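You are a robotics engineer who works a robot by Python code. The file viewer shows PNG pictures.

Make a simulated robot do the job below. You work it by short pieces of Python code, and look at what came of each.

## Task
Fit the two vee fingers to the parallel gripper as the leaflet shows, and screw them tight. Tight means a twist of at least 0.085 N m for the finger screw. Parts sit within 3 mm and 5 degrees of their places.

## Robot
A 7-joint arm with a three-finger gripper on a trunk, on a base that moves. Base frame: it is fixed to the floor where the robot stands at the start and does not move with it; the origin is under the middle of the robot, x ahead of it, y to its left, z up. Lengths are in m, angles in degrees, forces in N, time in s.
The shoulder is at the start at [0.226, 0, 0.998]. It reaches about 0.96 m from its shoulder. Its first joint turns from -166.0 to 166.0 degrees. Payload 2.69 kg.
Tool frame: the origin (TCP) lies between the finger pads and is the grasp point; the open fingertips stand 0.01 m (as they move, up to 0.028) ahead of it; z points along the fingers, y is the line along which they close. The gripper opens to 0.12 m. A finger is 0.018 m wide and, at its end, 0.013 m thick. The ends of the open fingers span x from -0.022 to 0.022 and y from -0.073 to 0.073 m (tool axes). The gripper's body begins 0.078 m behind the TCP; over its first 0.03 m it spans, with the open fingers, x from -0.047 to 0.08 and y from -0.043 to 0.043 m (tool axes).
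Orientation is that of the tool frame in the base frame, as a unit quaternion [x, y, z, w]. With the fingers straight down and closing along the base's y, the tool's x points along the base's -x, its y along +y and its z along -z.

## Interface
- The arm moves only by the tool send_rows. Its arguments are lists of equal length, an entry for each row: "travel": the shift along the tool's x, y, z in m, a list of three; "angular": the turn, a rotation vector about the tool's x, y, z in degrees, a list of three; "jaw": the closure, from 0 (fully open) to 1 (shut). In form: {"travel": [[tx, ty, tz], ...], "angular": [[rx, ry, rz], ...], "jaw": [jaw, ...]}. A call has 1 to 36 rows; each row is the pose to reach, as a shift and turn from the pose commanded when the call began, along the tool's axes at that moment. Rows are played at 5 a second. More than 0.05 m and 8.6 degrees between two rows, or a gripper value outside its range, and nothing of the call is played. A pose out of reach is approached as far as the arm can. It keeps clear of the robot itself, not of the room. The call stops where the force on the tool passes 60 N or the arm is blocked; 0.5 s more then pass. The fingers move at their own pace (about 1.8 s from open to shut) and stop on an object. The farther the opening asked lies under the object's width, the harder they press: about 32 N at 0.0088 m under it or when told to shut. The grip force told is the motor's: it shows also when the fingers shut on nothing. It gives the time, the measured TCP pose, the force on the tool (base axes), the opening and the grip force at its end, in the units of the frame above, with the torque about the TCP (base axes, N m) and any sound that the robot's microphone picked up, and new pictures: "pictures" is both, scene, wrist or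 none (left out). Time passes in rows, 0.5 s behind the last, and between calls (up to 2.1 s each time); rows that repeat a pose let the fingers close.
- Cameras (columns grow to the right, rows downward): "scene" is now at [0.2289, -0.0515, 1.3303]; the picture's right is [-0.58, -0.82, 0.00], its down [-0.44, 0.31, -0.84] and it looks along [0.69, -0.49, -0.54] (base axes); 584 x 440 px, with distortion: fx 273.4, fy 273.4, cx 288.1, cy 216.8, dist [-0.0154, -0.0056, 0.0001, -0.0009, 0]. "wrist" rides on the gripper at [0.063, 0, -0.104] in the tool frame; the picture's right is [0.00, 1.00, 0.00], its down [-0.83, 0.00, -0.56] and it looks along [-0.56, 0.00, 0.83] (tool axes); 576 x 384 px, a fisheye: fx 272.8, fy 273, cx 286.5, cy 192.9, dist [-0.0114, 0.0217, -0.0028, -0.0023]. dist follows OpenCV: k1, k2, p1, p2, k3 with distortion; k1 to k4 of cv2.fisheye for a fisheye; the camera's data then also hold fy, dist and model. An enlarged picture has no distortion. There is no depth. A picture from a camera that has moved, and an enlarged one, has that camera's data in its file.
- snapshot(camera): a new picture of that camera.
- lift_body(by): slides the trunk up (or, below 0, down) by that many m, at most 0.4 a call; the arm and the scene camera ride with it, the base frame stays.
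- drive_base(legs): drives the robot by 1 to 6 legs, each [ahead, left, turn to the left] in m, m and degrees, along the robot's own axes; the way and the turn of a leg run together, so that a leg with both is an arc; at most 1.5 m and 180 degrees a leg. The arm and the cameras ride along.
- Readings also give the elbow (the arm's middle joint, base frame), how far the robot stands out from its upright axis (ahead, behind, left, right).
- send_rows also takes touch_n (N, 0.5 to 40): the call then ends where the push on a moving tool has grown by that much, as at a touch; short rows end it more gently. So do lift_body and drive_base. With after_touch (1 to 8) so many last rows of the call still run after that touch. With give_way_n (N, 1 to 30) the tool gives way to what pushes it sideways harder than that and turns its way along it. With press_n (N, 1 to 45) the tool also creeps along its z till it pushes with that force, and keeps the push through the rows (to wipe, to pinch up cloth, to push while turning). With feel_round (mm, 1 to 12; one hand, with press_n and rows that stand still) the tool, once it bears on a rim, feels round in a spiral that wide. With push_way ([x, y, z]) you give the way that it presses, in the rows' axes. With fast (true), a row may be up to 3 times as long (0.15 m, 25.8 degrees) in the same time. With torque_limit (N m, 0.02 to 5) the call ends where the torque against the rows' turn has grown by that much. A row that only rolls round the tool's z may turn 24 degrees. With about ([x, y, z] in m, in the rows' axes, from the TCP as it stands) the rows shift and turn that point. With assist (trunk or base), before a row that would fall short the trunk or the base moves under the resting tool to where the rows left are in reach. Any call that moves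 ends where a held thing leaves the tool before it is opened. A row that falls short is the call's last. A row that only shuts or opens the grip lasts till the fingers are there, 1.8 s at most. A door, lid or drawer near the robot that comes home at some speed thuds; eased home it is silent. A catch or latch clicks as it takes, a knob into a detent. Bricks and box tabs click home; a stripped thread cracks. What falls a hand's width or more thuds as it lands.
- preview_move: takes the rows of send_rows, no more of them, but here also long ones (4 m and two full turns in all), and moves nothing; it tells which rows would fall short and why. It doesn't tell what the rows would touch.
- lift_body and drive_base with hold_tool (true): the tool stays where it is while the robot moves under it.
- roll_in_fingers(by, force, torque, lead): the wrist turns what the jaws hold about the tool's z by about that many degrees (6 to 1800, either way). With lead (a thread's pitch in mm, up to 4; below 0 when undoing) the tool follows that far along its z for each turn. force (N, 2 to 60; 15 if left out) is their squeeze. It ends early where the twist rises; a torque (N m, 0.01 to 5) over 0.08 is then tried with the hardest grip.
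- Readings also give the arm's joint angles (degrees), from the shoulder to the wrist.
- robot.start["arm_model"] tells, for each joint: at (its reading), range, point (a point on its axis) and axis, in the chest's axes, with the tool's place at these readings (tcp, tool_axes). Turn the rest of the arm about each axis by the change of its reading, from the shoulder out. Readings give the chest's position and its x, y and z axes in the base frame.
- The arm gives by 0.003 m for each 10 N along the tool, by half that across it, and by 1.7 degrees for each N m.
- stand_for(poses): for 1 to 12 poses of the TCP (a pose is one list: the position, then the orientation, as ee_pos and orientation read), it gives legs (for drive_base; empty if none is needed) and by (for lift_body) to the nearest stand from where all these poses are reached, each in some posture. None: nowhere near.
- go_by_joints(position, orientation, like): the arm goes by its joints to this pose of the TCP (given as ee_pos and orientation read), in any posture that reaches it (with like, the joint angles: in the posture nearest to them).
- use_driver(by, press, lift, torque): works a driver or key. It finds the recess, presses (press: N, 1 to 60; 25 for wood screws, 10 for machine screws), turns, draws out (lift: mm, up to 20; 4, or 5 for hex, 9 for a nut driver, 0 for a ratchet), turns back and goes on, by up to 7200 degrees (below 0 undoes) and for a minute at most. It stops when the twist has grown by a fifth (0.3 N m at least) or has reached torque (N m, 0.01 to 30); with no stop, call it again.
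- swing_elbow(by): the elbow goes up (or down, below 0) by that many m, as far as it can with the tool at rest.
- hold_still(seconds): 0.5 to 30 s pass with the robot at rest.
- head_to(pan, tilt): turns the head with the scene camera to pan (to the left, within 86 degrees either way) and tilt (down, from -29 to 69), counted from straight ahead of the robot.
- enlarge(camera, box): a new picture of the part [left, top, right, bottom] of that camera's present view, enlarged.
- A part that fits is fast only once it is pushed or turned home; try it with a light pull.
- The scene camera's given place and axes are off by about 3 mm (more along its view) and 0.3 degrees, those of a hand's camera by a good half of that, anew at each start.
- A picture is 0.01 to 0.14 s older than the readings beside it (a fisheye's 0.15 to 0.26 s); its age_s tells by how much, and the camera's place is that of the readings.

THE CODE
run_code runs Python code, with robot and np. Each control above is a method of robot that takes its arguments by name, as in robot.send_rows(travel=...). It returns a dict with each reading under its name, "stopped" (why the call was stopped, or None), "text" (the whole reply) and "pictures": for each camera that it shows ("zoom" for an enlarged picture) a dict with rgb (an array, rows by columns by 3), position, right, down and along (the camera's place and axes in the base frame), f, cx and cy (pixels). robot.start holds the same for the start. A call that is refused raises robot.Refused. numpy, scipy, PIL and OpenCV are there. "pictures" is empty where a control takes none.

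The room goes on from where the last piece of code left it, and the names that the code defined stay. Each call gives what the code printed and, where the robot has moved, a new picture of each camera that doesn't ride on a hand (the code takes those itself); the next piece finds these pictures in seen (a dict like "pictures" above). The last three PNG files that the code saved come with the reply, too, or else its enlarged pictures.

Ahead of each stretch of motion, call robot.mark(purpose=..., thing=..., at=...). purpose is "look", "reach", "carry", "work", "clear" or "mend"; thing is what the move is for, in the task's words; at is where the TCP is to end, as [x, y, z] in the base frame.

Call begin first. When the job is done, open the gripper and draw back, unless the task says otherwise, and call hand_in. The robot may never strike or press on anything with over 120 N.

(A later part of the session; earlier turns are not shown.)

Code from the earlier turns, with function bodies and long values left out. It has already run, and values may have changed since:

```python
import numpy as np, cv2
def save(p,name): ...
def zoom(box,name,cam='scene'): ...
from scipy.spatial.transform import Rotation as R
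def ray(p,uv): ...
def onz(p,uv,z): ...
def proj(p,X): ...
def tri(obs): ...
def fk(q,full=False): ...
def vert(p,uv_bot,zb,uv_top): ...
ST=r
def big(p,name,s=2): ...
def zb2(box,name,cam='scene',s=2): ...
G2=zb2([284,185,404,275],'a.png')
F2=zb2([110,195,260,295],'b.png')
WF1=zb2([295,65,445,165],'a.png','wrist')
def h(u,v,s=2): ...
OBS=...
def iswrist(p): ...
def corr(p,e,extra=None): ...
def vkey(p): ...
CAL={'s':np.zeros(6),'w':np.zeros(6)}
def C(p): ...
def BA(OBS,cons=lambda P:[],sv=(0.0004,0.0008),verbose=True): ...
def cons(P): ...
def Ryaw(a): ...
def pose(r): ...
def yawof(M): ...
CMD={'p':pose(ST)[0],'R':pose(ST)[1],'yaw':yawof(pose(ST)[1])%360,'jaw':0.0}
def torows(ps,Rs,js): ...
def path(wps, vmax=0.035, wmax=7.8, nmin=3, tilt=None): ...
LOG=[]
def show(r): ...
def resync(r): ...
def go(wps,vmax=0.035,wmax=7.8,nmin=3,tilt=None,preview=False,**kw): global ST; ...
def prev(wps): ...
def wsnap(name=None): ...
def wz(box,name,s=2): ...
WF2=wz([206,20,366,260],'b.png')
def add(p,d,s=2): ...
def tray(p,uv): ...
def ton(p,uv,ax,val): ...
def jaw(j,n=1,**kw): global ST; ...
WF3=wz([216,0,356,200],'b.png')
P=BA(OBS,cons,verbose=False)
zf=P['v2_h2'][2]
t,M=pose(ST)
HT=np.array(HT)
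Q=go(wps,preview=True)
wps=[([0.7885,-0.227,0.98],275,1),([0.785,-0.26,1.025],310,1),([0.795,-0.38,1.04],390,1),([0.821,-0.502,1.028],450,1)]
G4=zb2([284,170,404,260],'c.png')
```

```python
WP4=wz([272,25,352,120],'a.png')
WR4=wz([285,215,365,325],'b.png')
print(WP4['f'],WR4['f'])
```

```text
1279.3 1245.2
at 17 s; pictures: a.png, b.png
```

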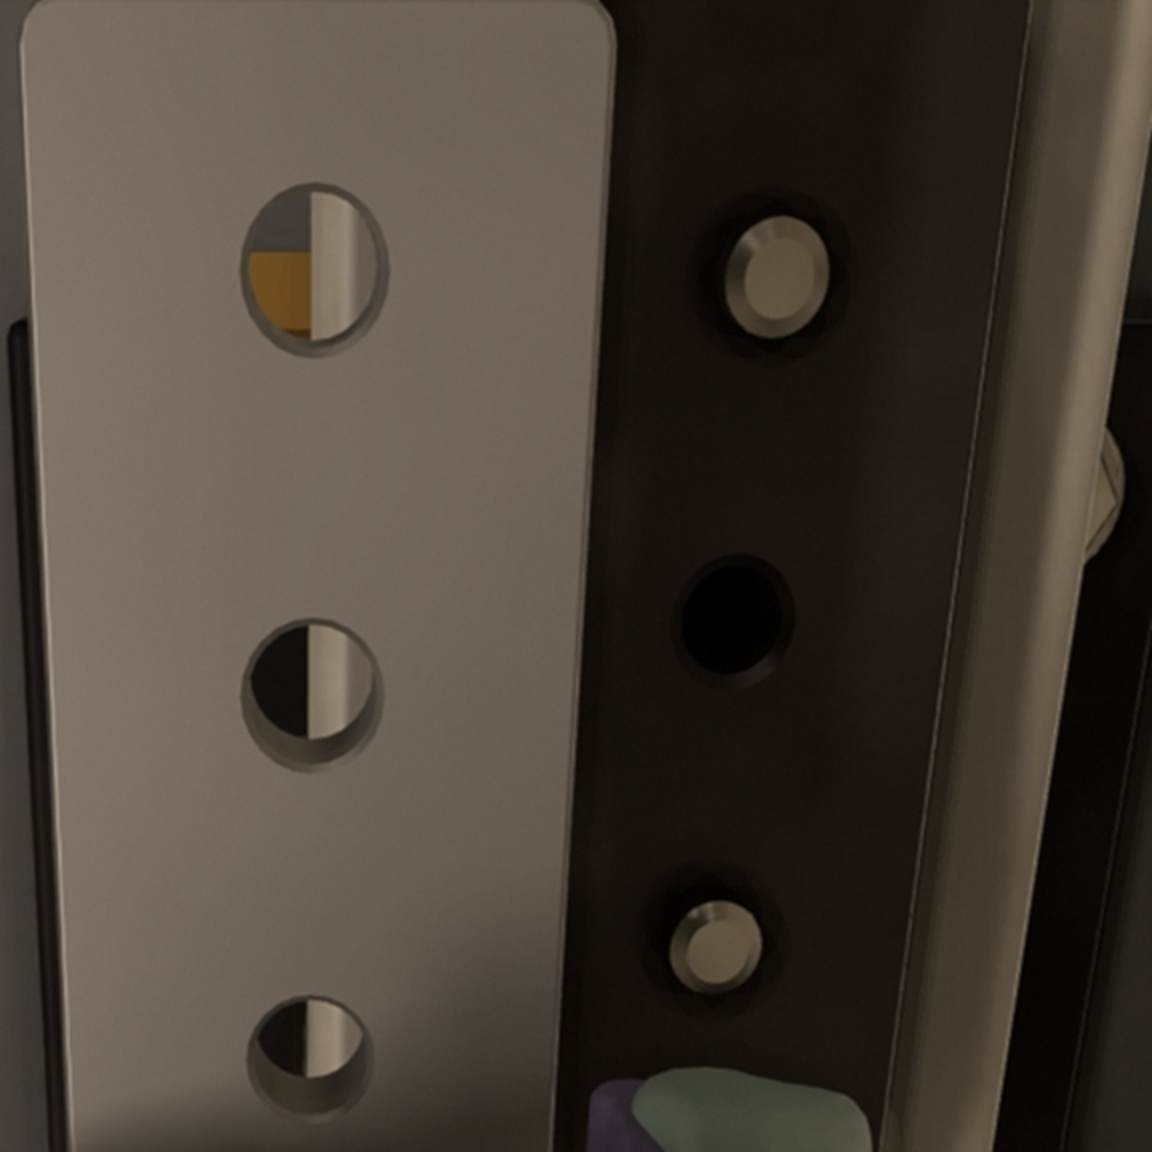

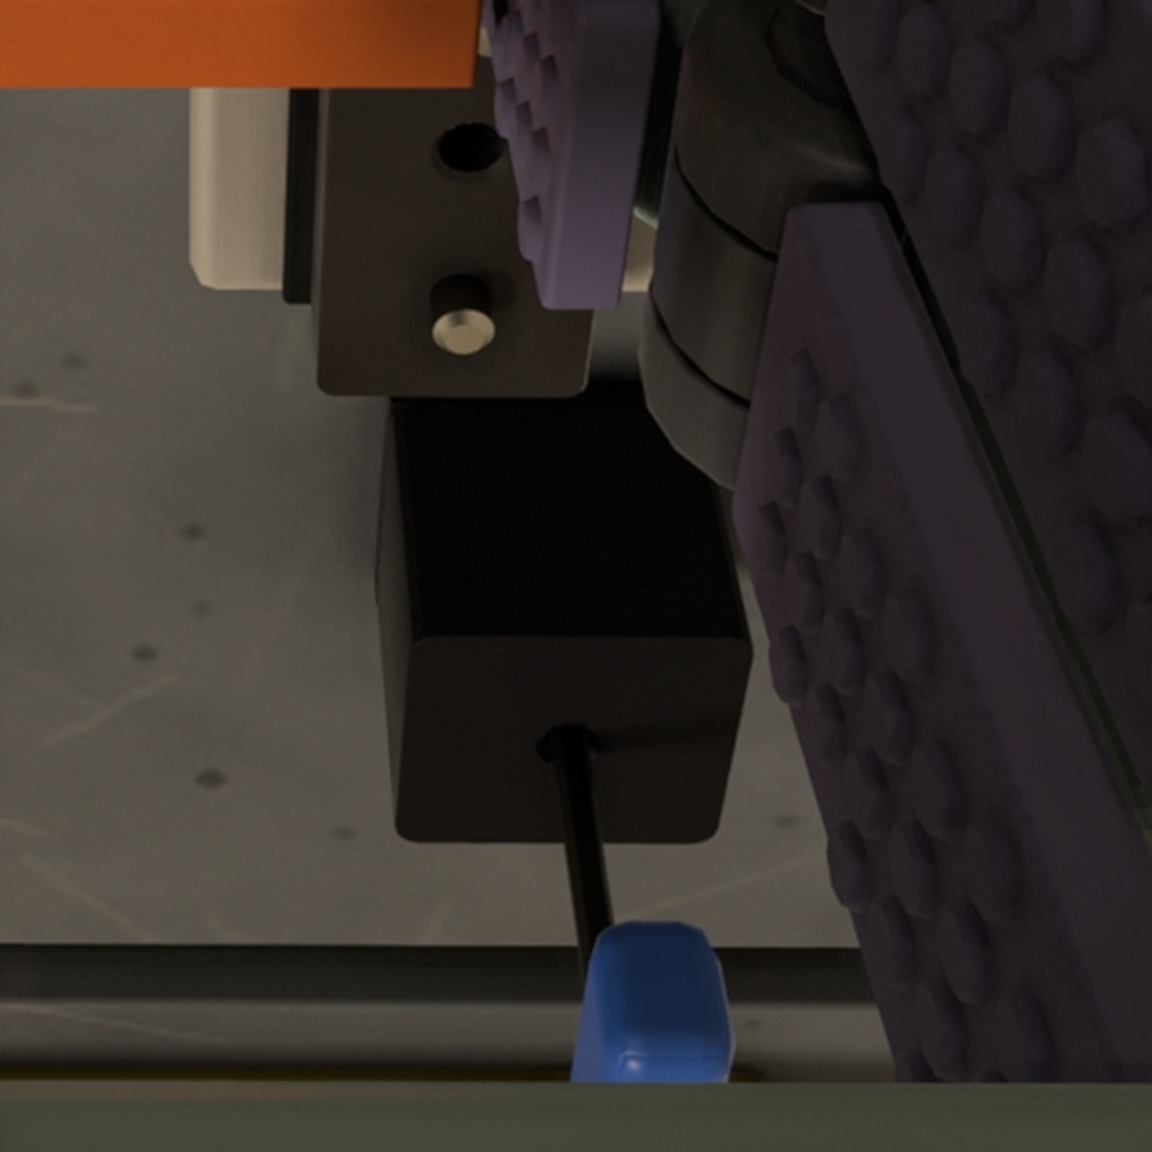

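```python
add(WP4,{'pinL2':(779,278),'pinL1':(717,951),'holeL':(734,621),'f_h3':(314.5,270),'f_h2':(312.5,695),'f_h1':(310.5,1058.5)})
add(WR4,{'pinR2':(464,337),'holeR':(470,153),'keyhole':(569,746)})
add(G4,{'f_h3':(146.5,365),'f_h2':(251.5,363.5),'f_h1':(356.5,362),'holeR':(928,391.5),'pinR1':(837.5,374),'pinR2':(1030,372)})
# pin tops in the first scene enlargement lie 2 px higher than first read
OBS['pinR1'][0]=(G2,h(835.5,230));OBS['pinR2'][0]=(G2,h(1027.5,228));OBS['pinL1'][0]=(G2,h(336.5,235.5));OBS['pinL2'][0]=(G2,h(142.5,237.5))
cons0=cons
def cons(P):
    c=cons0(P)
    d=lambda a,b:np.linalg.norm(P[a]-P[b])
    ref=d('v2_h1','v2_h3')
    for a,b in (('pinL1','pinL2'),('pinR1','pinR2'),('f_h1','f_h3'),('g2_h1','g2_h3')): c.append((d(a,b)-ref)/0.0001)
    for s in 'LR':
        c.extend(((P['pin%s1'%s]+P['pin%s2'%s])/2-P['hole'+s])[:2]/0.0002)
    return c
P=BA(OBS,cons)
t,M=pose(ST)
ev=CAL['v'][vkey(WP4)];print('view err',ev*1e3)
for k in ('f_h1','f_h2','f_h3'): print(k,M.T@(P[k]-t-ev[:3]))
print('offset',P['pinL1']-P['f_h1'],P['holeL']-P['f_h2'],P['pinL2']-P['f_h3'])
```

```text
cost 35.93263051390564 scene [-1.9241 -1.4385 -0.0392] [-0.103   0.0246 -0.0166] wrist [-1.6035  0.8211  1.8235] [-0.1409  0.0784 -0.1996] sd [0.3891 0.8575 1.2766] [0.0823 0.0954 0.1141]
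v2_h1 [ 0.7888 -0.2447  0.8768] sd [0.4 0.4 1.5] res [0.12 0.11 0.78 0.05]
v2_h2 [ 0.7887 -0.2637  0.8767] sd [0.3 0.4 1.5] res [0.18 0.06 0.37 0.13]
v2_h3 [ 0.7886 -0.2828  0.8767] sd [0.3 0.3 1.5] res [0.12 0.02 0.47 0.03]
v2_top_fr [ 0.775  -0.2329  0.9304] sd [0.4 0.4 1.5] res [0.26 0.01 0.05]
v2_top_br [ 0.8023 -0.2331  0.9307] sd [0.4 0.5 1.5] res [0.12 0.05 0.07]
v2_top_ofl [ 0.7758 -0.2096  0.9307] sd [0.4 0.5 1.5] res [0.23 0.08 0.1 ]
v2_top_mf [ 0.7751 -0.2219  0.931 ] sd [0.4 0.5 1.5] res [0.21 0.22 0.22]
g2_h1 [ 0.8325 -0.2294  0.8767] sd [0.4 0.5 1.5] res [0.17 0.09 0.01 0.06]
g2_h3 [ 0.8566 -0.2589  0.8767] sd [0.4 0.4 1.5] res [0.08 0.02 0.02]
g1_h2 [ 0.7887 -0.1633  0.8767] sd [0.5 0.6 1.5] res [0.14 0.16 0.19 0.22]
v1_h2 [ 0.8689 -0.1637  0.8768] sd [0.7 0.6 1.5] res [0.23 0.28]
v1_h3 [ 0.869  -0.1827  0.8767] sd [0.6 0.6 1.5] res [0.14 0.18]
sB [ 0.7866 -0.3289  0.8794] sd [0.3 0.3 1.6] res [0.43 0.05 0.11]
sA [ 0.8572 -0.3291  0.8792] sd [0.5 0.4 1.6] res [0.17 0.08 0.55]
holeR [ 0.8458 -0.603   0.9515] sd [0.7 0.8 1.6] res [0.15 0.47 0.33 0.12 0.16]
holeL [ 0.8456 -0.4664  0.9518] sd [0.5 0.4 1.6] res [0.25 0.39 0.05]
pinR1 [ 0.8457 -0.584   0.9566] sd [0.7 0.8 1.6] res [0.03 0.18 0.42 0.07]
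pinR2 [ 0.8459 -0.6221  0.9568] sd [0.8 0.9 1.6] res [0.3  0.26 0.29 0.19 0.22]
pinL1 [ 0.8457 -0.4856  0.9568] sd [0.5 0.5 1.6] res [0.03 0.66 0.41 0.07]
pinL2 [ 0.8456 -0.4474  0.9568] sd [0.5 0.4 1.6] res [0.02 0.43 0.03]
keyhole [ 0.8766 -0.7671  0.9004] sd [1.2 1.6 1.8] res [0.15 0.41 0.06]
v1_h1 [ 0.8691 -0.1445  0.8767] sd [0.7 0.8 1.5] res [0.]
v1_top_fr [ 0.8548 -0.133   0.9307] sd [0.9 0.9 1.6] res [0.]
v1_top_br [ 0.8826 -0.1331  0.9307] sd [1.  0.9 1.6] res [0.]
v1_top_ofl [ 0.8559 -0.1102  0.9307] sd [0.9 1.  1.6] res [0.]
g2_h2 [ 0.8445 -0.2442  0.8767] sd [0.4 0.4 1.5] res [0.11 0.05 0.12 0.09]
f_h3 [ 0.8184 -0.446   0.9866] sd [0.4 0.4 1.6] res [0.02 0.02]
f_h2 [ 0.8185 -0.465   0.9866] sd [0.4 0.4 1.6] res [0.   0.03]
f_h1 [ 0.8185 -0.4841  0.9865] sd [0.5 0.5 1.5] res [0.02 0.1 ]
view err [-0.3898 -0.0851 -0.1017 -0.1277  0.2332 -0.4348]
f_h1 [0.0191 0.0001 0.041 ]
f_h2 [ 0.0381 -0.0001  0.0409]
f_h3 [ 0.0571 -0.0002  0.0409]
offset [ 0.0271 -0.0015 -0.0298] [ 0.0271 -0.0013 -0.0349] [ 0.0272 -0.0014 -0.0298]
at 17 s; pictures: none, as the robot has not moved
```

```python
def ncam(p,uv): return (np.array(uv)-[p['cx'],p['cy']])/p['f']
for a,b in zip([(588,723),(589.5,542),(590.5,331.5)],[(310.5,1058.5),(312.5,695),(314.5,270)]):
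    print(ncam(WF3,h(*a)),ncam(WP4,h(*b)))
for p in (WF2,WF3,WP4):
    t,M=pose(p['_st']);print(M.T@(p['position']-t),M.T@p['along'],M.T@p['right'], CAL['v'][vkey(p)]*1e3)
for p in (F2,G4): print(p['position'],p['along'],p['right'],CAL['v'][vkey(p)]*1e3)
for r in LOG:
    pp,MM=fk(r['joint angles']);A=np.array(r['chest axes']).T;print(np.array(r['chest position'])+A@pp-r['ee_pos'],r['chest position'],r['robot x, y, heading'],r['trunk travel left (down, up)'])
```

```text
[ 0.007 -0.311] [ 0.007  -0.3108]
[ 0.0082 -0.4534] [ 0.0077 -0.4529]
[ 0.009  -0.6189] [ 0.0085 -0.619 ]
[ 0.0607 -0.0001 -0.1053] [-0.5558  0.0028  0.8313] [0.0058 1.     0.0005] [-0.335  -0.951  -0.4525 -0.6555  0.4523  0.0475]
[ 0.0621  0.0007 -0.1032] [-0.5564  0.0025  0.8309] [ 0.0035  1.     -0.0006] [ 0.3464  0.3486  0.1524  0.2085 -0.2287  0.0248]
[ 0.0639  0.0003 -0.1056] [-0.5535  0.0034  0.8329] [ 0.0039  1.     -0.0013] [-0.3898 -0.0851 -0.1017 -0.1277  0.2332 -0.4348]
[ 0.467  -0.4226  1.3122] [ 0.7083 -0.0123 -0.7058] [-0.0174 -0.9998  0.    ] [ 0.1126  0.1126  0.0155  0.0271 -0.079   0.0707]
[ 0.4671 -0.4225  1.3117] [ 0.7082 -0.0123 -0.7059] [-0.0173 -0.9999  0.0001] [ 0.0846  0.0275 -0.014   0.0146 -0.1257  0.221 ]
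[ 0.001  -0.0002  0.0013] [0.3562, -0.4215, 0.9966] [0.2297, -0.4199, -1.0] [-0.575, 0.038]
[ 0.0011 -0.0001 -0.0013] [0.3562, -0.4215, 0.9966] [0.2297, -0.4199, -1.0] [-0.575, 0.038]
[ 0.0014  0.0003 -0.001 ] [0.3562, -0.4215, 0.9966] [0.2297, -0.4199, -1.0] [-0.575, 0.038]
[-0.0009  0.001   0.0019] [0.3545, -0.4201, 0.9985] [0.2297, -0.4199, -1.0] [-0.575, 0.038]
at 17 s; pictures: none, as the robot has not moved
```

```python
c=CMD['p'].copy()
r=go([(c+[0.022,-0.0011,-0.008],450,1),(c+[0.0271,-0.0014,-0.0185],450,1)],vmax=0.012)
WP5=wz([250,25,330,120],'a.png')
G5=zb2([284,180,364,240],'b.png')
```

```text
t 18.2 pos [ 0.8492 -0.5035  1.01  ] yaw 89.68 z-axis [-0.0042  0.0014 -1.    ] F [0.4, -0.6, -1.3] M [0.0, 0.03, 0.03] open 0.0281 grip 32.2 q [-53.2, 117.9, 69.3, 109.6, 56.4, 98.0, -154.5] stopped None
joints allow a turn about the tool's z of: [330.0, -20.0]
cmd [ 0.8481 -0.5034  1.0095] err mm [ 1.1 -0.1  0.5]
at 18 s; pictures: scene, a.png, b.png
```

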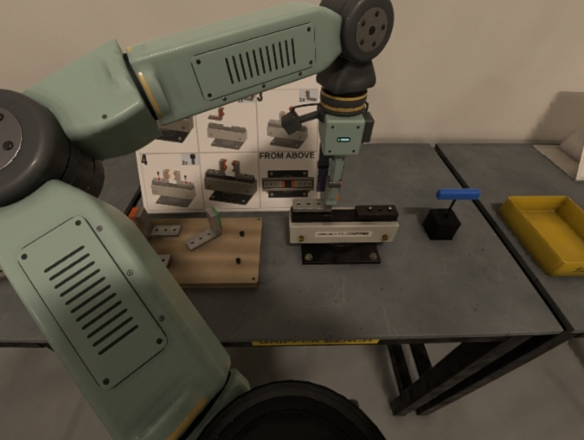

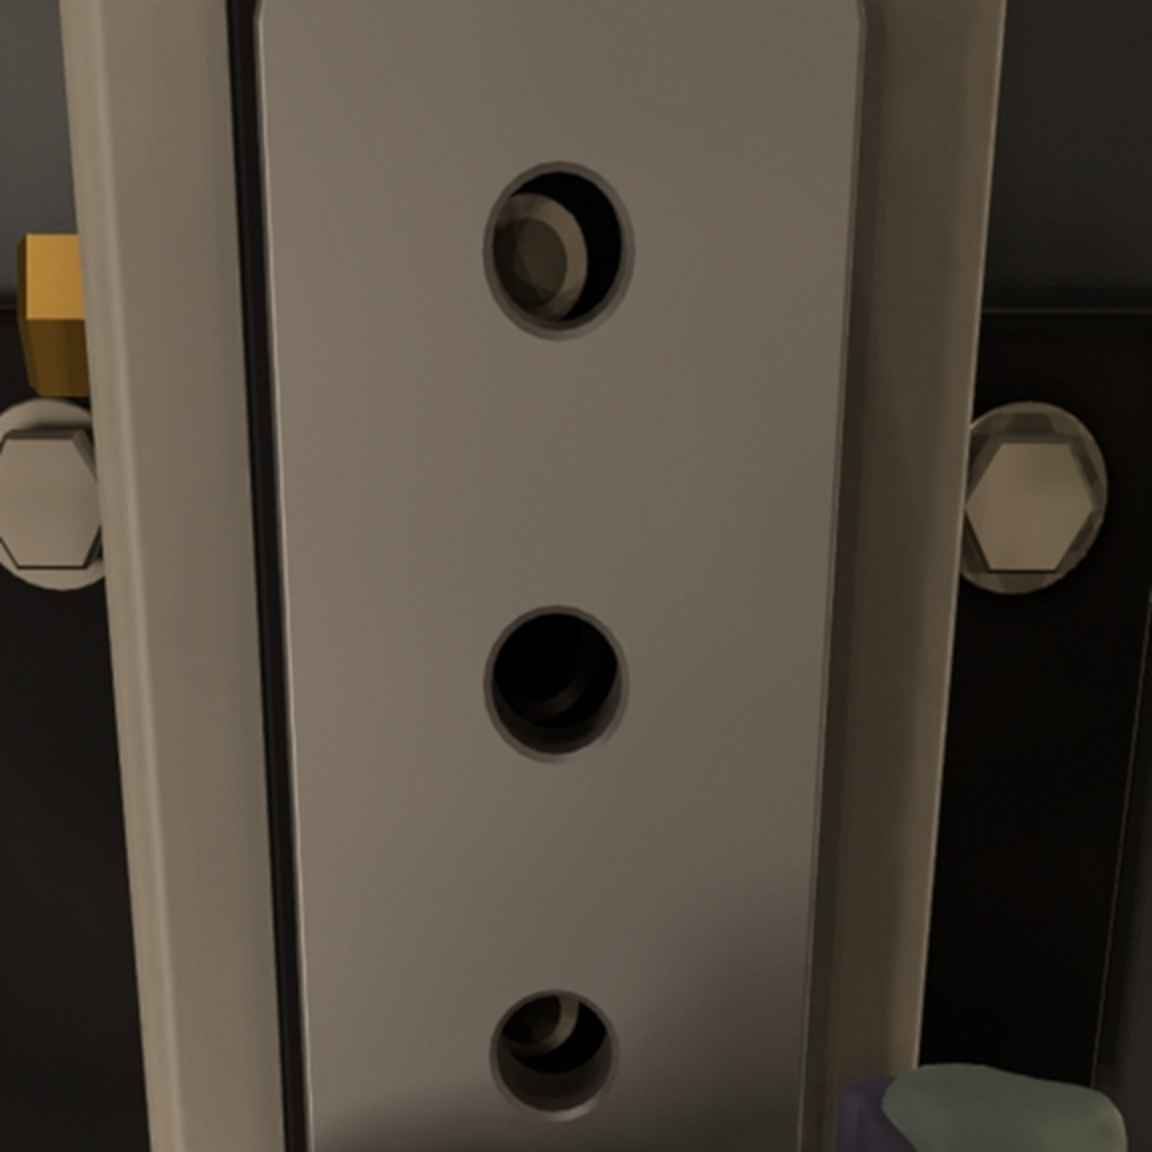

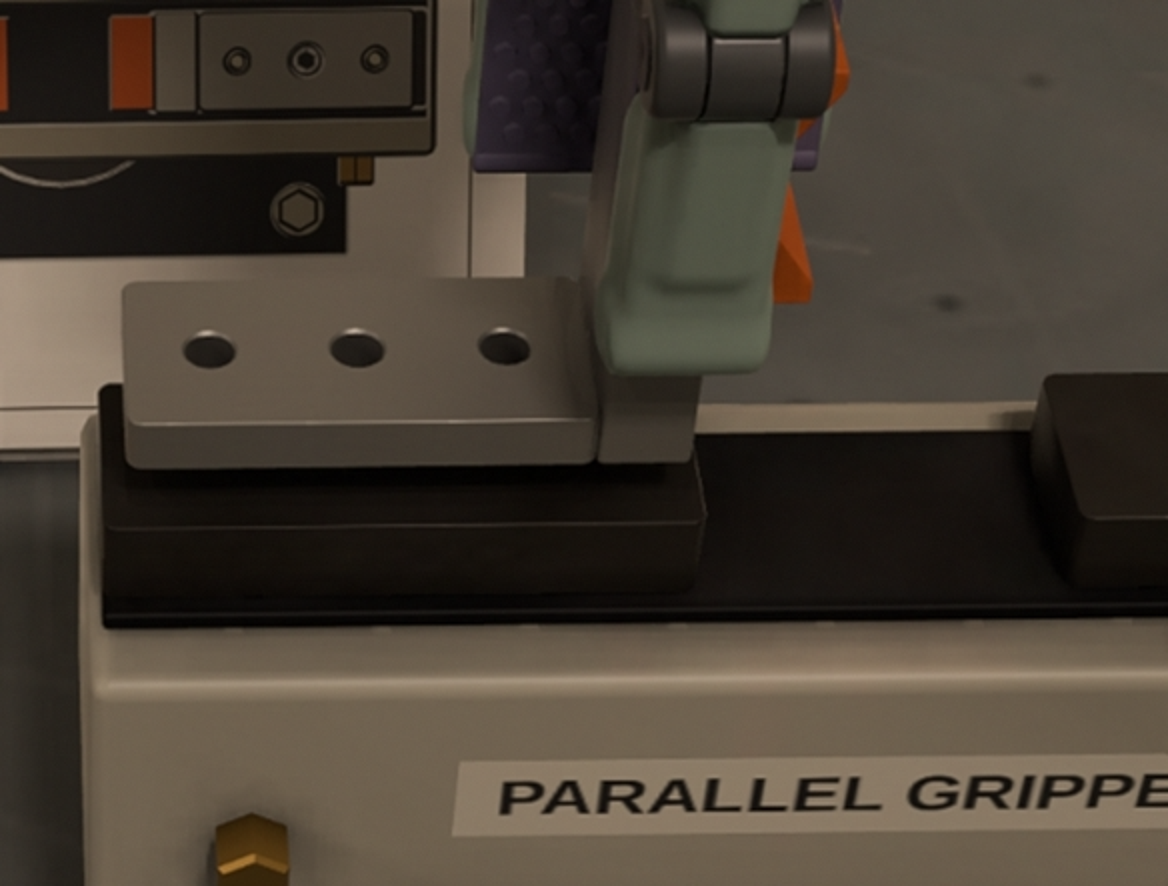

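```python
def planefit(p,a,b,L=0.0381):
    # two points on a level plane L apart: returns them (relative to the camera), base axes
    q=C(p);o,d1=ray(q,h(*a));o,d2=ray(q,h(*b));d1=d1/-d1[2];d2=d2/-d2[2];s=L/np.linalg.norm(d1-d2);return d1*s,d2*s
def atdepth(p,a,dz):
    o,d=ray(C(p),h(*a));return d/-d[2]*dz
a3,a1=planefit(WP5,(558.5,250.5),(554,1055));print(a3,a1)
b2,b1=planefit(WP5,(532,258),(529,1010));print(b2,b1,b2-a3,b1-a1)
dz=-a3[2]+0.0113
print(atdepth(WP5,(532,258),dz)-a3,atdepth(WP5,(529,1010),dz)-a1)
```

```text
[ 0.0006 -0.0053 -0.1459] [ 0.0005 -0.0434 -0.1459]
[-0.0007 -0.0061 -0.1573] [-0.0009 -0.0442 -0.1573] [-0.0013 -0.0007 -0.0115] [-0.0015 -0.0007 -0.0115]
[-0.0013 -0.0007 -0.0113] [-0.0015 -0.0007 -0.0113]
at 18 s; pictures: none, as the robot has not moved
```

```python
def rows_abs(pts,jaws=None,yaws=None,**kw):
    global ST
    pts=[np.array(p,float) for p in pts]
    Rs=[CMD['R'] if yaws is None else R.from_euler('z',y-CMD['yaw'],degrees=True).as_matrix()@CMD['R'] for y in (yaws if yaws is not None else pts)]
    js=jaws if jaws is not None else [CMD['jaw']]*len(pts)
    r=robot.send_rows(**torows(pts,Rs,js),**kw);ST=r;LOG.append(r)
    CMD.update(p=pts[-1].copy(),R=Rs[-1],jaw=js[-1])
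    if yaws is not None: CMD['yaw']=yaws[-1]
    show(r);print('cmd',CMD['p'],'err mm',(pose(r)[0]-CMD['p'])*1e3)
    return r
c=CMD['p'].copy()
r=rows_abs([c+[-0.001,-0.0005,-0.001]]+[c+[-0.0014,-0.0007,-z] for z in (0.002,0.0035,0.005,0.0065,0.008,0.009,0.010,0.011,0.012)],touch_n=5)
WP6=wz([250,25,330,120],'a.png')
G6=zb2([284,180,364,240],'b.png')
```

```text
t 20.5 pos [ 0.8465 -0.5041  1.0026] yaw 89.68 z-axis [-0.0014  0.0014 -1.    ] F [0.1, 0.6, 1.5] M [0.02, -0.03, 0.04] open 0.0281 grip 31.7 q [-53.5, 117.6, 69.8, 110.9, 56.8, 97.0, -155.1] stopped stopped in row 9: the force on the tool changed by as much as was asked; the commanded pose now lies on the row's line, as far along as the tool got
joints allow a turn about the tool's z of: [330.0, -20.0]
stopped in row 9: the force on the tool changed by as much as was asked; the commanded pose now lies on the row's line, as far along as the tool got
cmd [ 0.8467 -0.5041  0.9975] err mm [-0.2  0.   5.1]
at 20 s; pictures: scene, a.png, b.png
```

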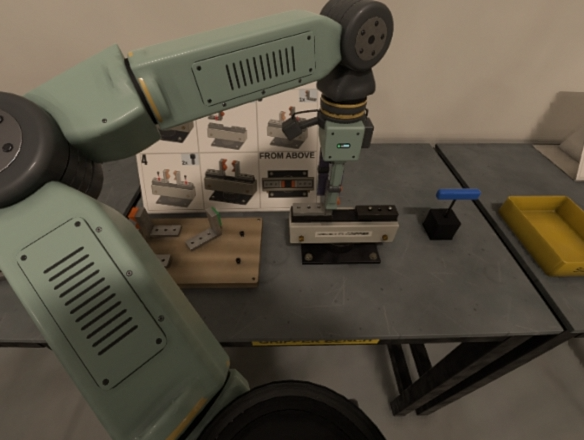

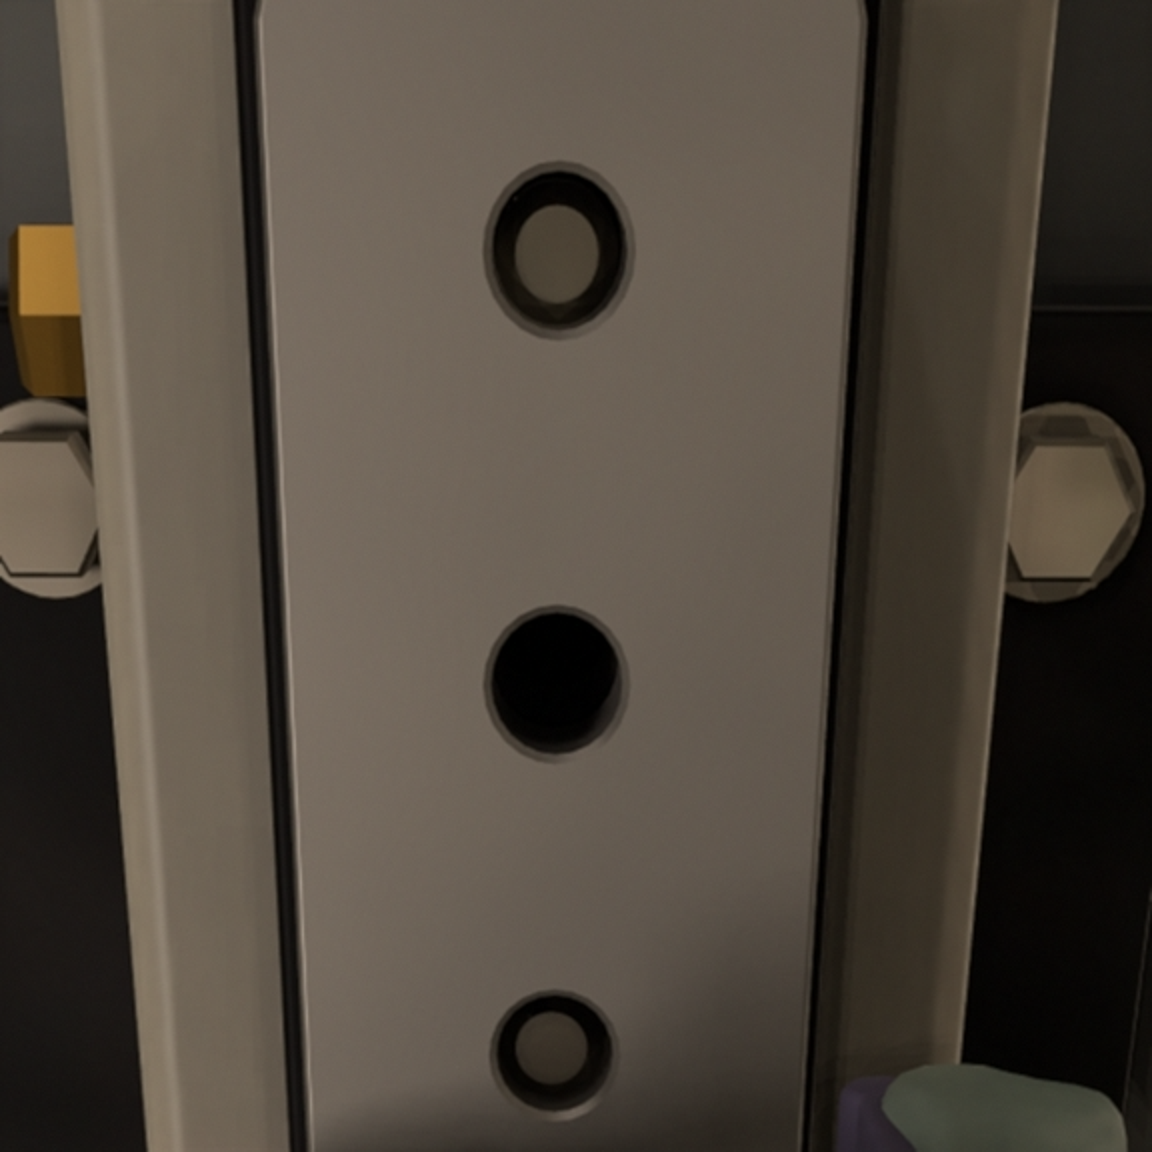

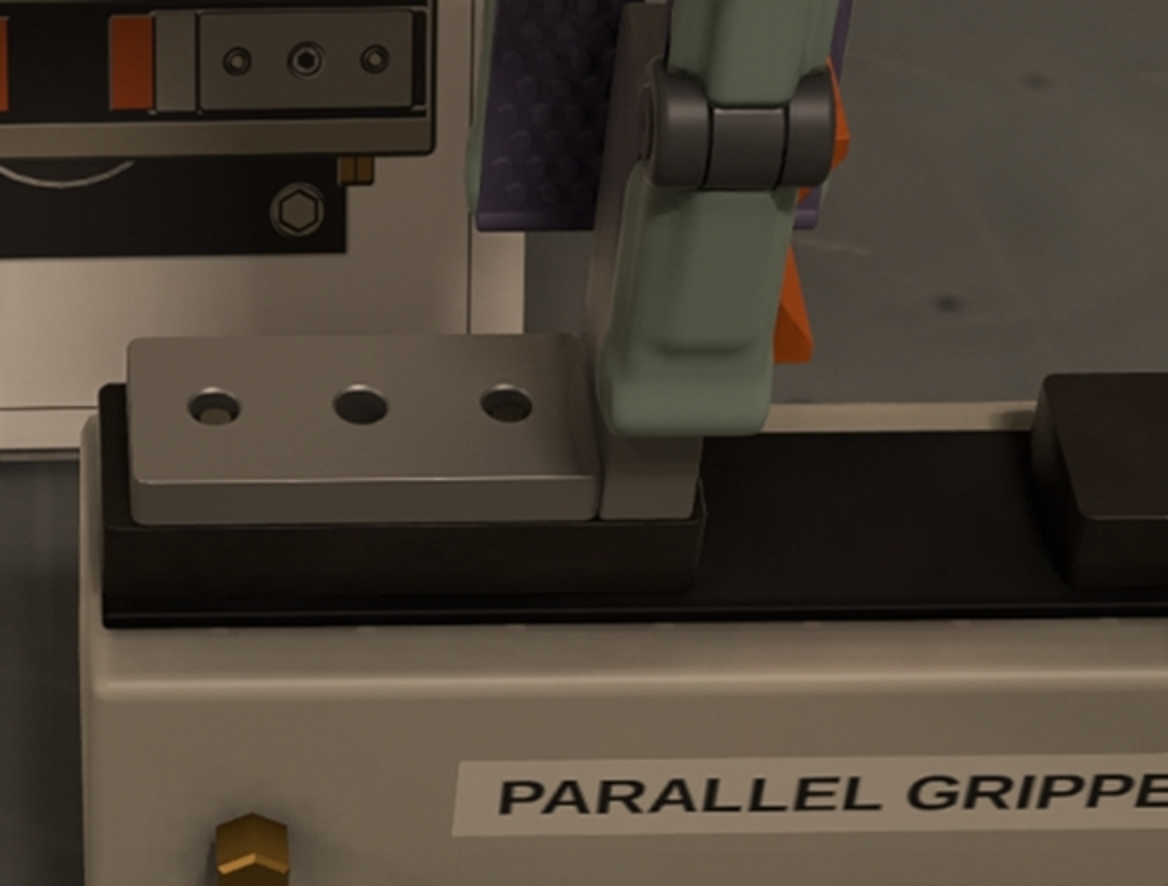

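```python
CMD['p'][2]=1.001
robot.mark(purpose='clear',thing='first vee finger',at=[0.8467,-0.504,1.055])
r=jaw(0.58)
robot.mark(purpose='reach',thing='second vee finger',at=[0.869,-0.127,0.920])
c=CMD['p'].copy()
wps=[(c+[0,0,0.045],449,.58),([0.835,-0.47,1.062],425,.58),([0.825,-0.32,1.045],350,.58),([0.855,-0.16,1.0],285,.58),([0.8695,-0.127,0.968],270,.58)]
Q=go(wps,preview=True)
r=go(wps)
W7=wsnap('a.png')
WF7=wz([216,10,356,190],'b.png')
G7=zb2([284,170,404,260],'c.png')
```

```text
t 21.2 pos [ 0.8465 -0.5041  1.0025] yaw 89.68 z-axis [-0.0014  0.0014 -1.    ] F [-0.2, 0.2, -0.3] M [0.01, 0.0, -0.02] open 0.0504 grip 0.0 q [-53.5, 117.6, 69.8, 110.9, 56.8, 97.0, -155.1] stopped None
mean force: [-0.12, 0.02, 0.29]
joints allow a turn about the tool's z of: [330.0, -20.0]
27 rows
every row is in reach
t 27.0 pos [ 0.8678 -0.1264  0.9699] yaw -90.00 z-axis [-0.0071 -0.0014 -1.    ] F [-0.9, -0.2, -0.6] M [0.0, 0.01, -0.02] open 0.0504 grip 0.2 q [-85.3, 106.7, 75.3, 92.5, 72.1, 103.6, 77.7] stopped None
joints allow a turn about the tool's z of: [90.0, -60.0]
cmd [ 0.8695 -0.127   0.968 ] err mm [-1.7  0.6  1.9]
at 27 s; pictures: scene, a.png, b.png, c.png
```

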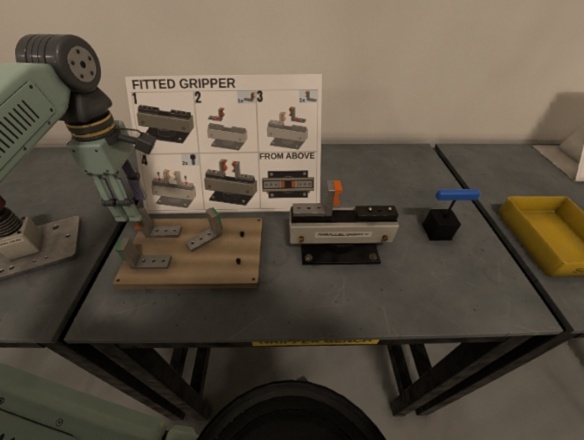

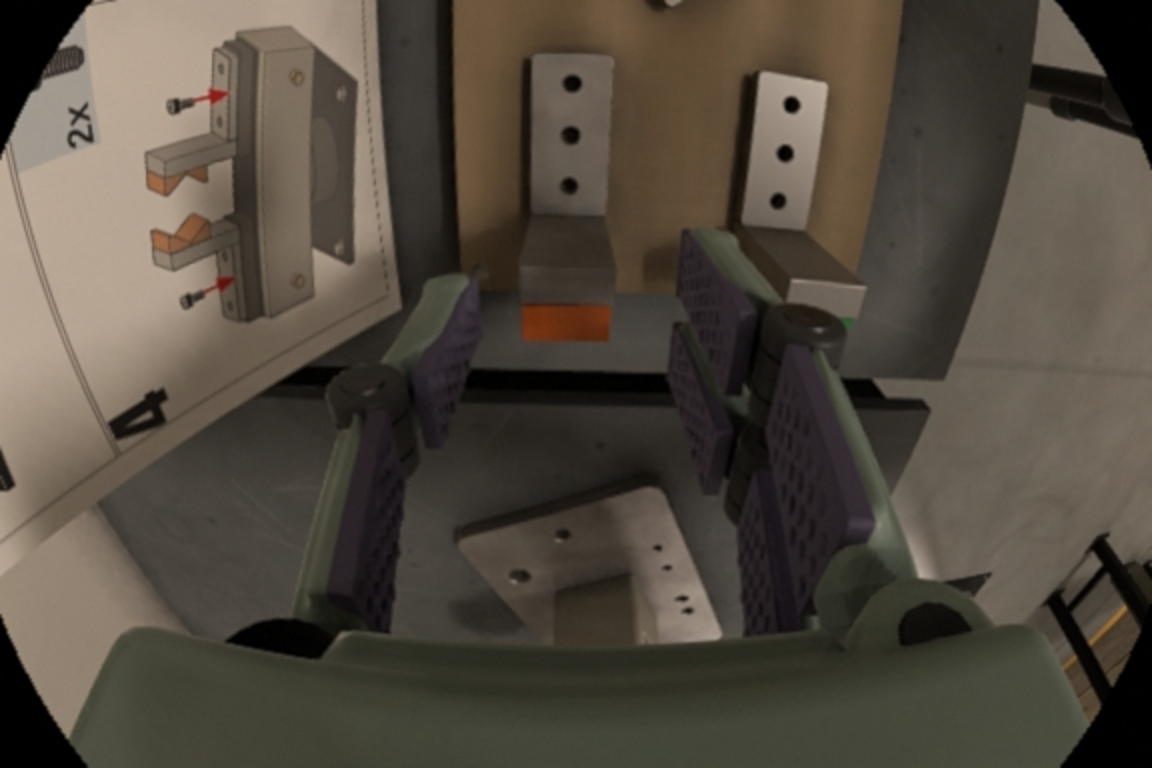

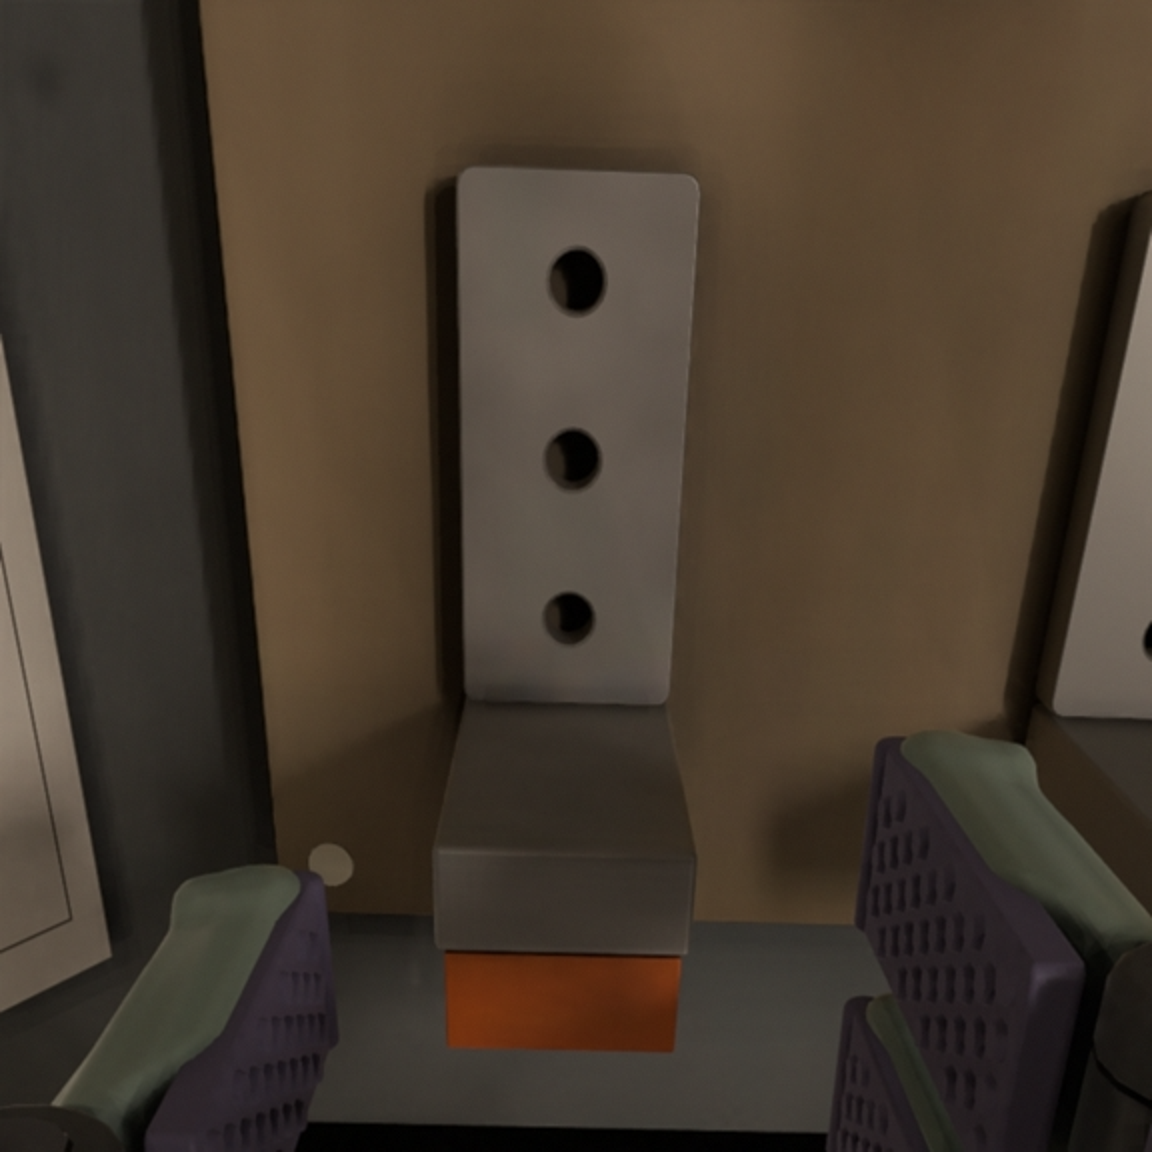

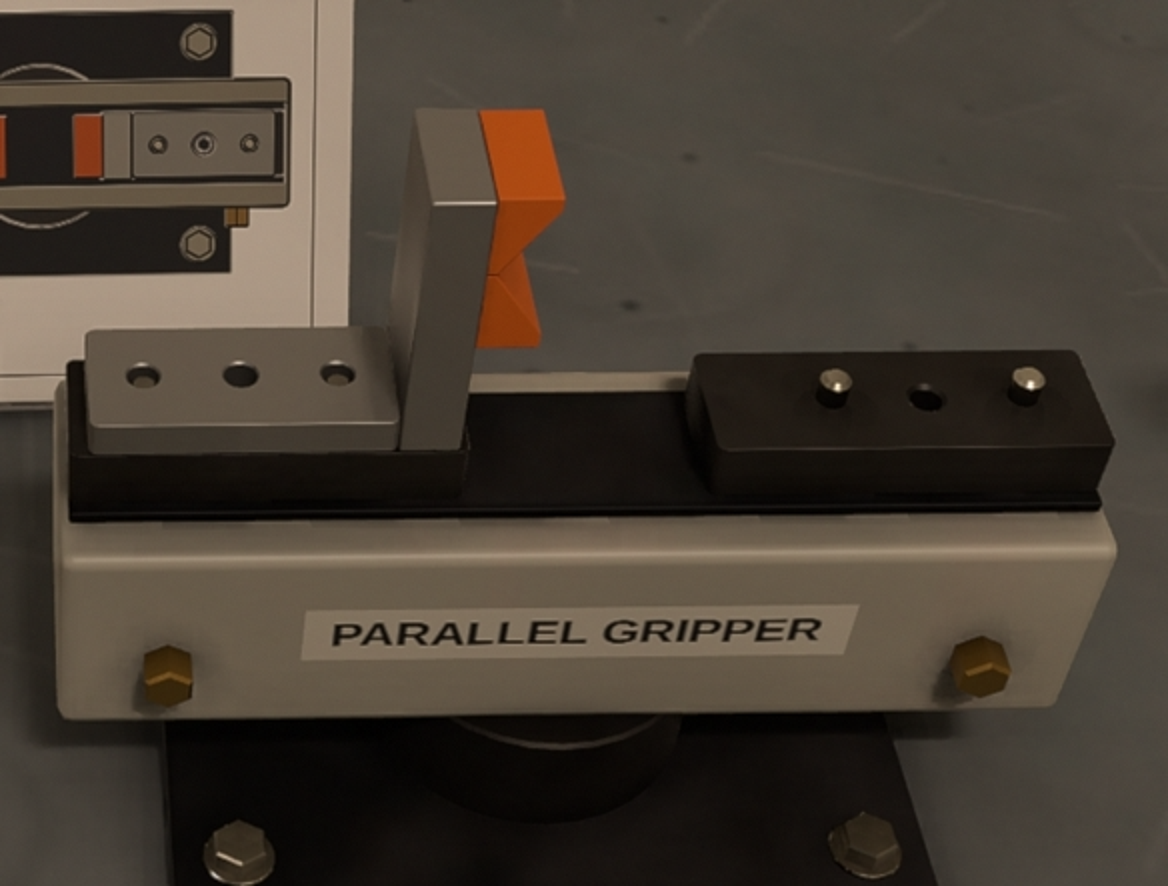

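```python
a3,a1=planefit(WF7,(577.5,281),(569.5,618));print(a3,a1,'yaw',np.degrees(np.arctan2(*(a3-a1)[[1,0]])))
g3,g1=planefit(WF3,(590.5,331.5),(588,723));print(g3,g1,'yaw',np.degrees(np.arctan2(*(g3-g1)[[1,0]])))
post=a1+(a1-a3)*18/38;post0=g1+(g1-g3)*18/38
print('step',post-post0, 'cam axes now',C(WF7)['along'],C(WF7)['right'],C(WF3)['along'],C(WF3)['right'])
```

```text
[-0.0004  0.0075 -0.1983] [ 0.0004  0.0456 -0.1983] yaw -91.33714746248656
[-0.0018  0.0054 -0.1459] [-0.002   0.0435 -0.1459] yaw -89.57078258698542
step [ 0.0031  0.0022 -0.0524] cam axes now [-0.0054  0.5586 -0.8294] [-1.     -0.0052  0.003 ] [-0.009   0.5573 -0.8303] [-0.9999 -0.01    0.0041]
at 27 s; pictures: none, as the robot has not moved
```

```python
CMD['p']=CMD['p']+np.array([-0.0015,0.0,0.0025])
CMD['R']=R.from_rotvec([0,0.004,0]).as_matrix()@CMD['R'];print(CMD['R'][:,2])
c=CMD['p'].copy()
r=go([(c+[0.002,0.0015,-0.0524],268.6,0.62)],vmax=0.02)
r=jaw(1.0)
WF8=wz([216,0,356,200],'a.png')
for uv in [(588,723),(589.5,542),(590.5,331.5)]: print(uv)
```

```text
[-0.004  0.    -1.   ]
t 28.4 pos [ 0.8707 -0.1253  0.9184] yaw -91.46 z-axis [ 0.0028 -0.     -1.    ] F [0.1, -0.9, 0.2] M [0.01, 0.0, 0.02] open 0.0468 grip 0.0 q [-86.2, 102.7, 78.6, 96.3, 76.1, 99.5, 78.0] stopped None
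joints allow a turn about the tool's z of: [90.0, -110.0]
cmd [ 0.87   -0.1255  0.9181] err mm [0.7 0.2 0.3]
t 29.3 pos [ 0.8707 -0.1257  0.9183] yaw -91.46 z-axis [ 0.  0. -1.] F [-0.1, -0.1, 0.6] M [-0.03, 0.0, 0.0] open 0.028 grip 32.1 q [-86.1, 102.7, 78.6, 96.3, 76.1, 99.5, 78.0] stopped None
mean force: [0.02, -0.4, 0.26]
joints allow a turn about the tool's z of: [90.0, -110.0]
(588, 723)
(589.5, 542)
(590.5, 331.5)
at 29 s; pictures: scene, a.png
```

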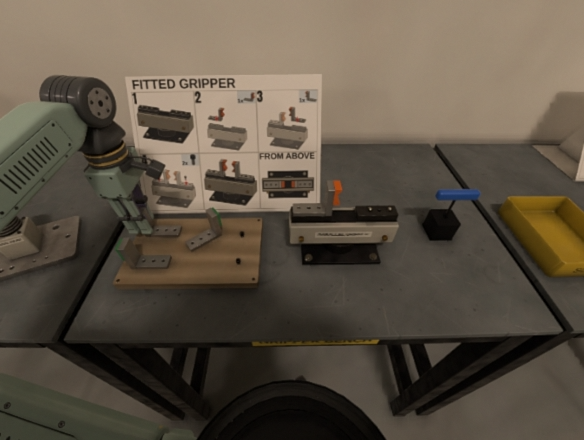

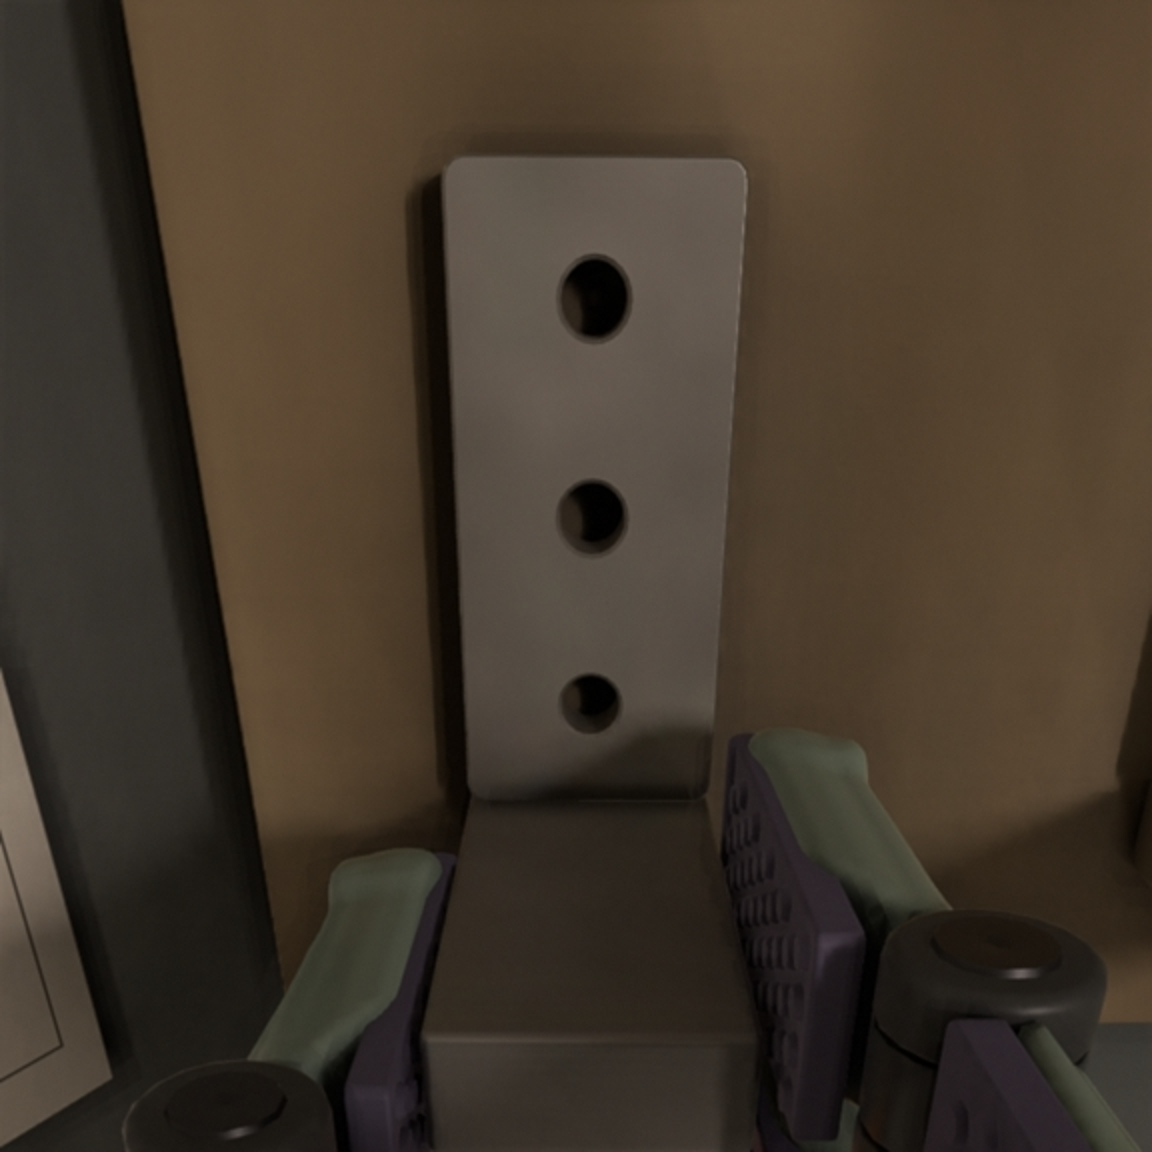

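```python
robot.mark(purpose='carry',thing='second vee finger to the right jaw',at=[0.846,-0.565,1.0])
c=CMD['p'].copy()
wps=[(c+[0,0,0.05],268.7,1),([0.855,-0.17,1.015],269,1),([0.805,-0.36,1.045],269.5,1),([0.792,-0.50,1.045],269.7,1),([0.803,-0.553,1.035],269.7,1),([0.821,-0.564,1.024],269.7,1)]
Q=go(wps,preview=True)
r=go(wps)
W9=wsnap('a.png')
WP9=wz([218,20,308,120],'b.png')
G9=zb2([300,170,420,260],'c.png')
```

```text
18 rows
every row is in reach
t 33.3 pos [ 0.8224 -0.566   1.0206] yaw -90.49 z-axis [ 0.0028  0.0028 -1.    ] F [0.4, 0.0, -1.0] M [0.0, 0.01, 0.01] open 0.028 grip 32.0 q [-43.6, 117.0, 66.5, 109.9, 56.4, 100.5, 14.4] stopped None
joints allow a turn about the tool's z of: [160.0, -190.0]
cmd [ 0.821 -0.564  1.024] err mm [ 1.4 -2.  -3.4]
at 33 s; pictures: scene, a.png, b.png, c.png
```

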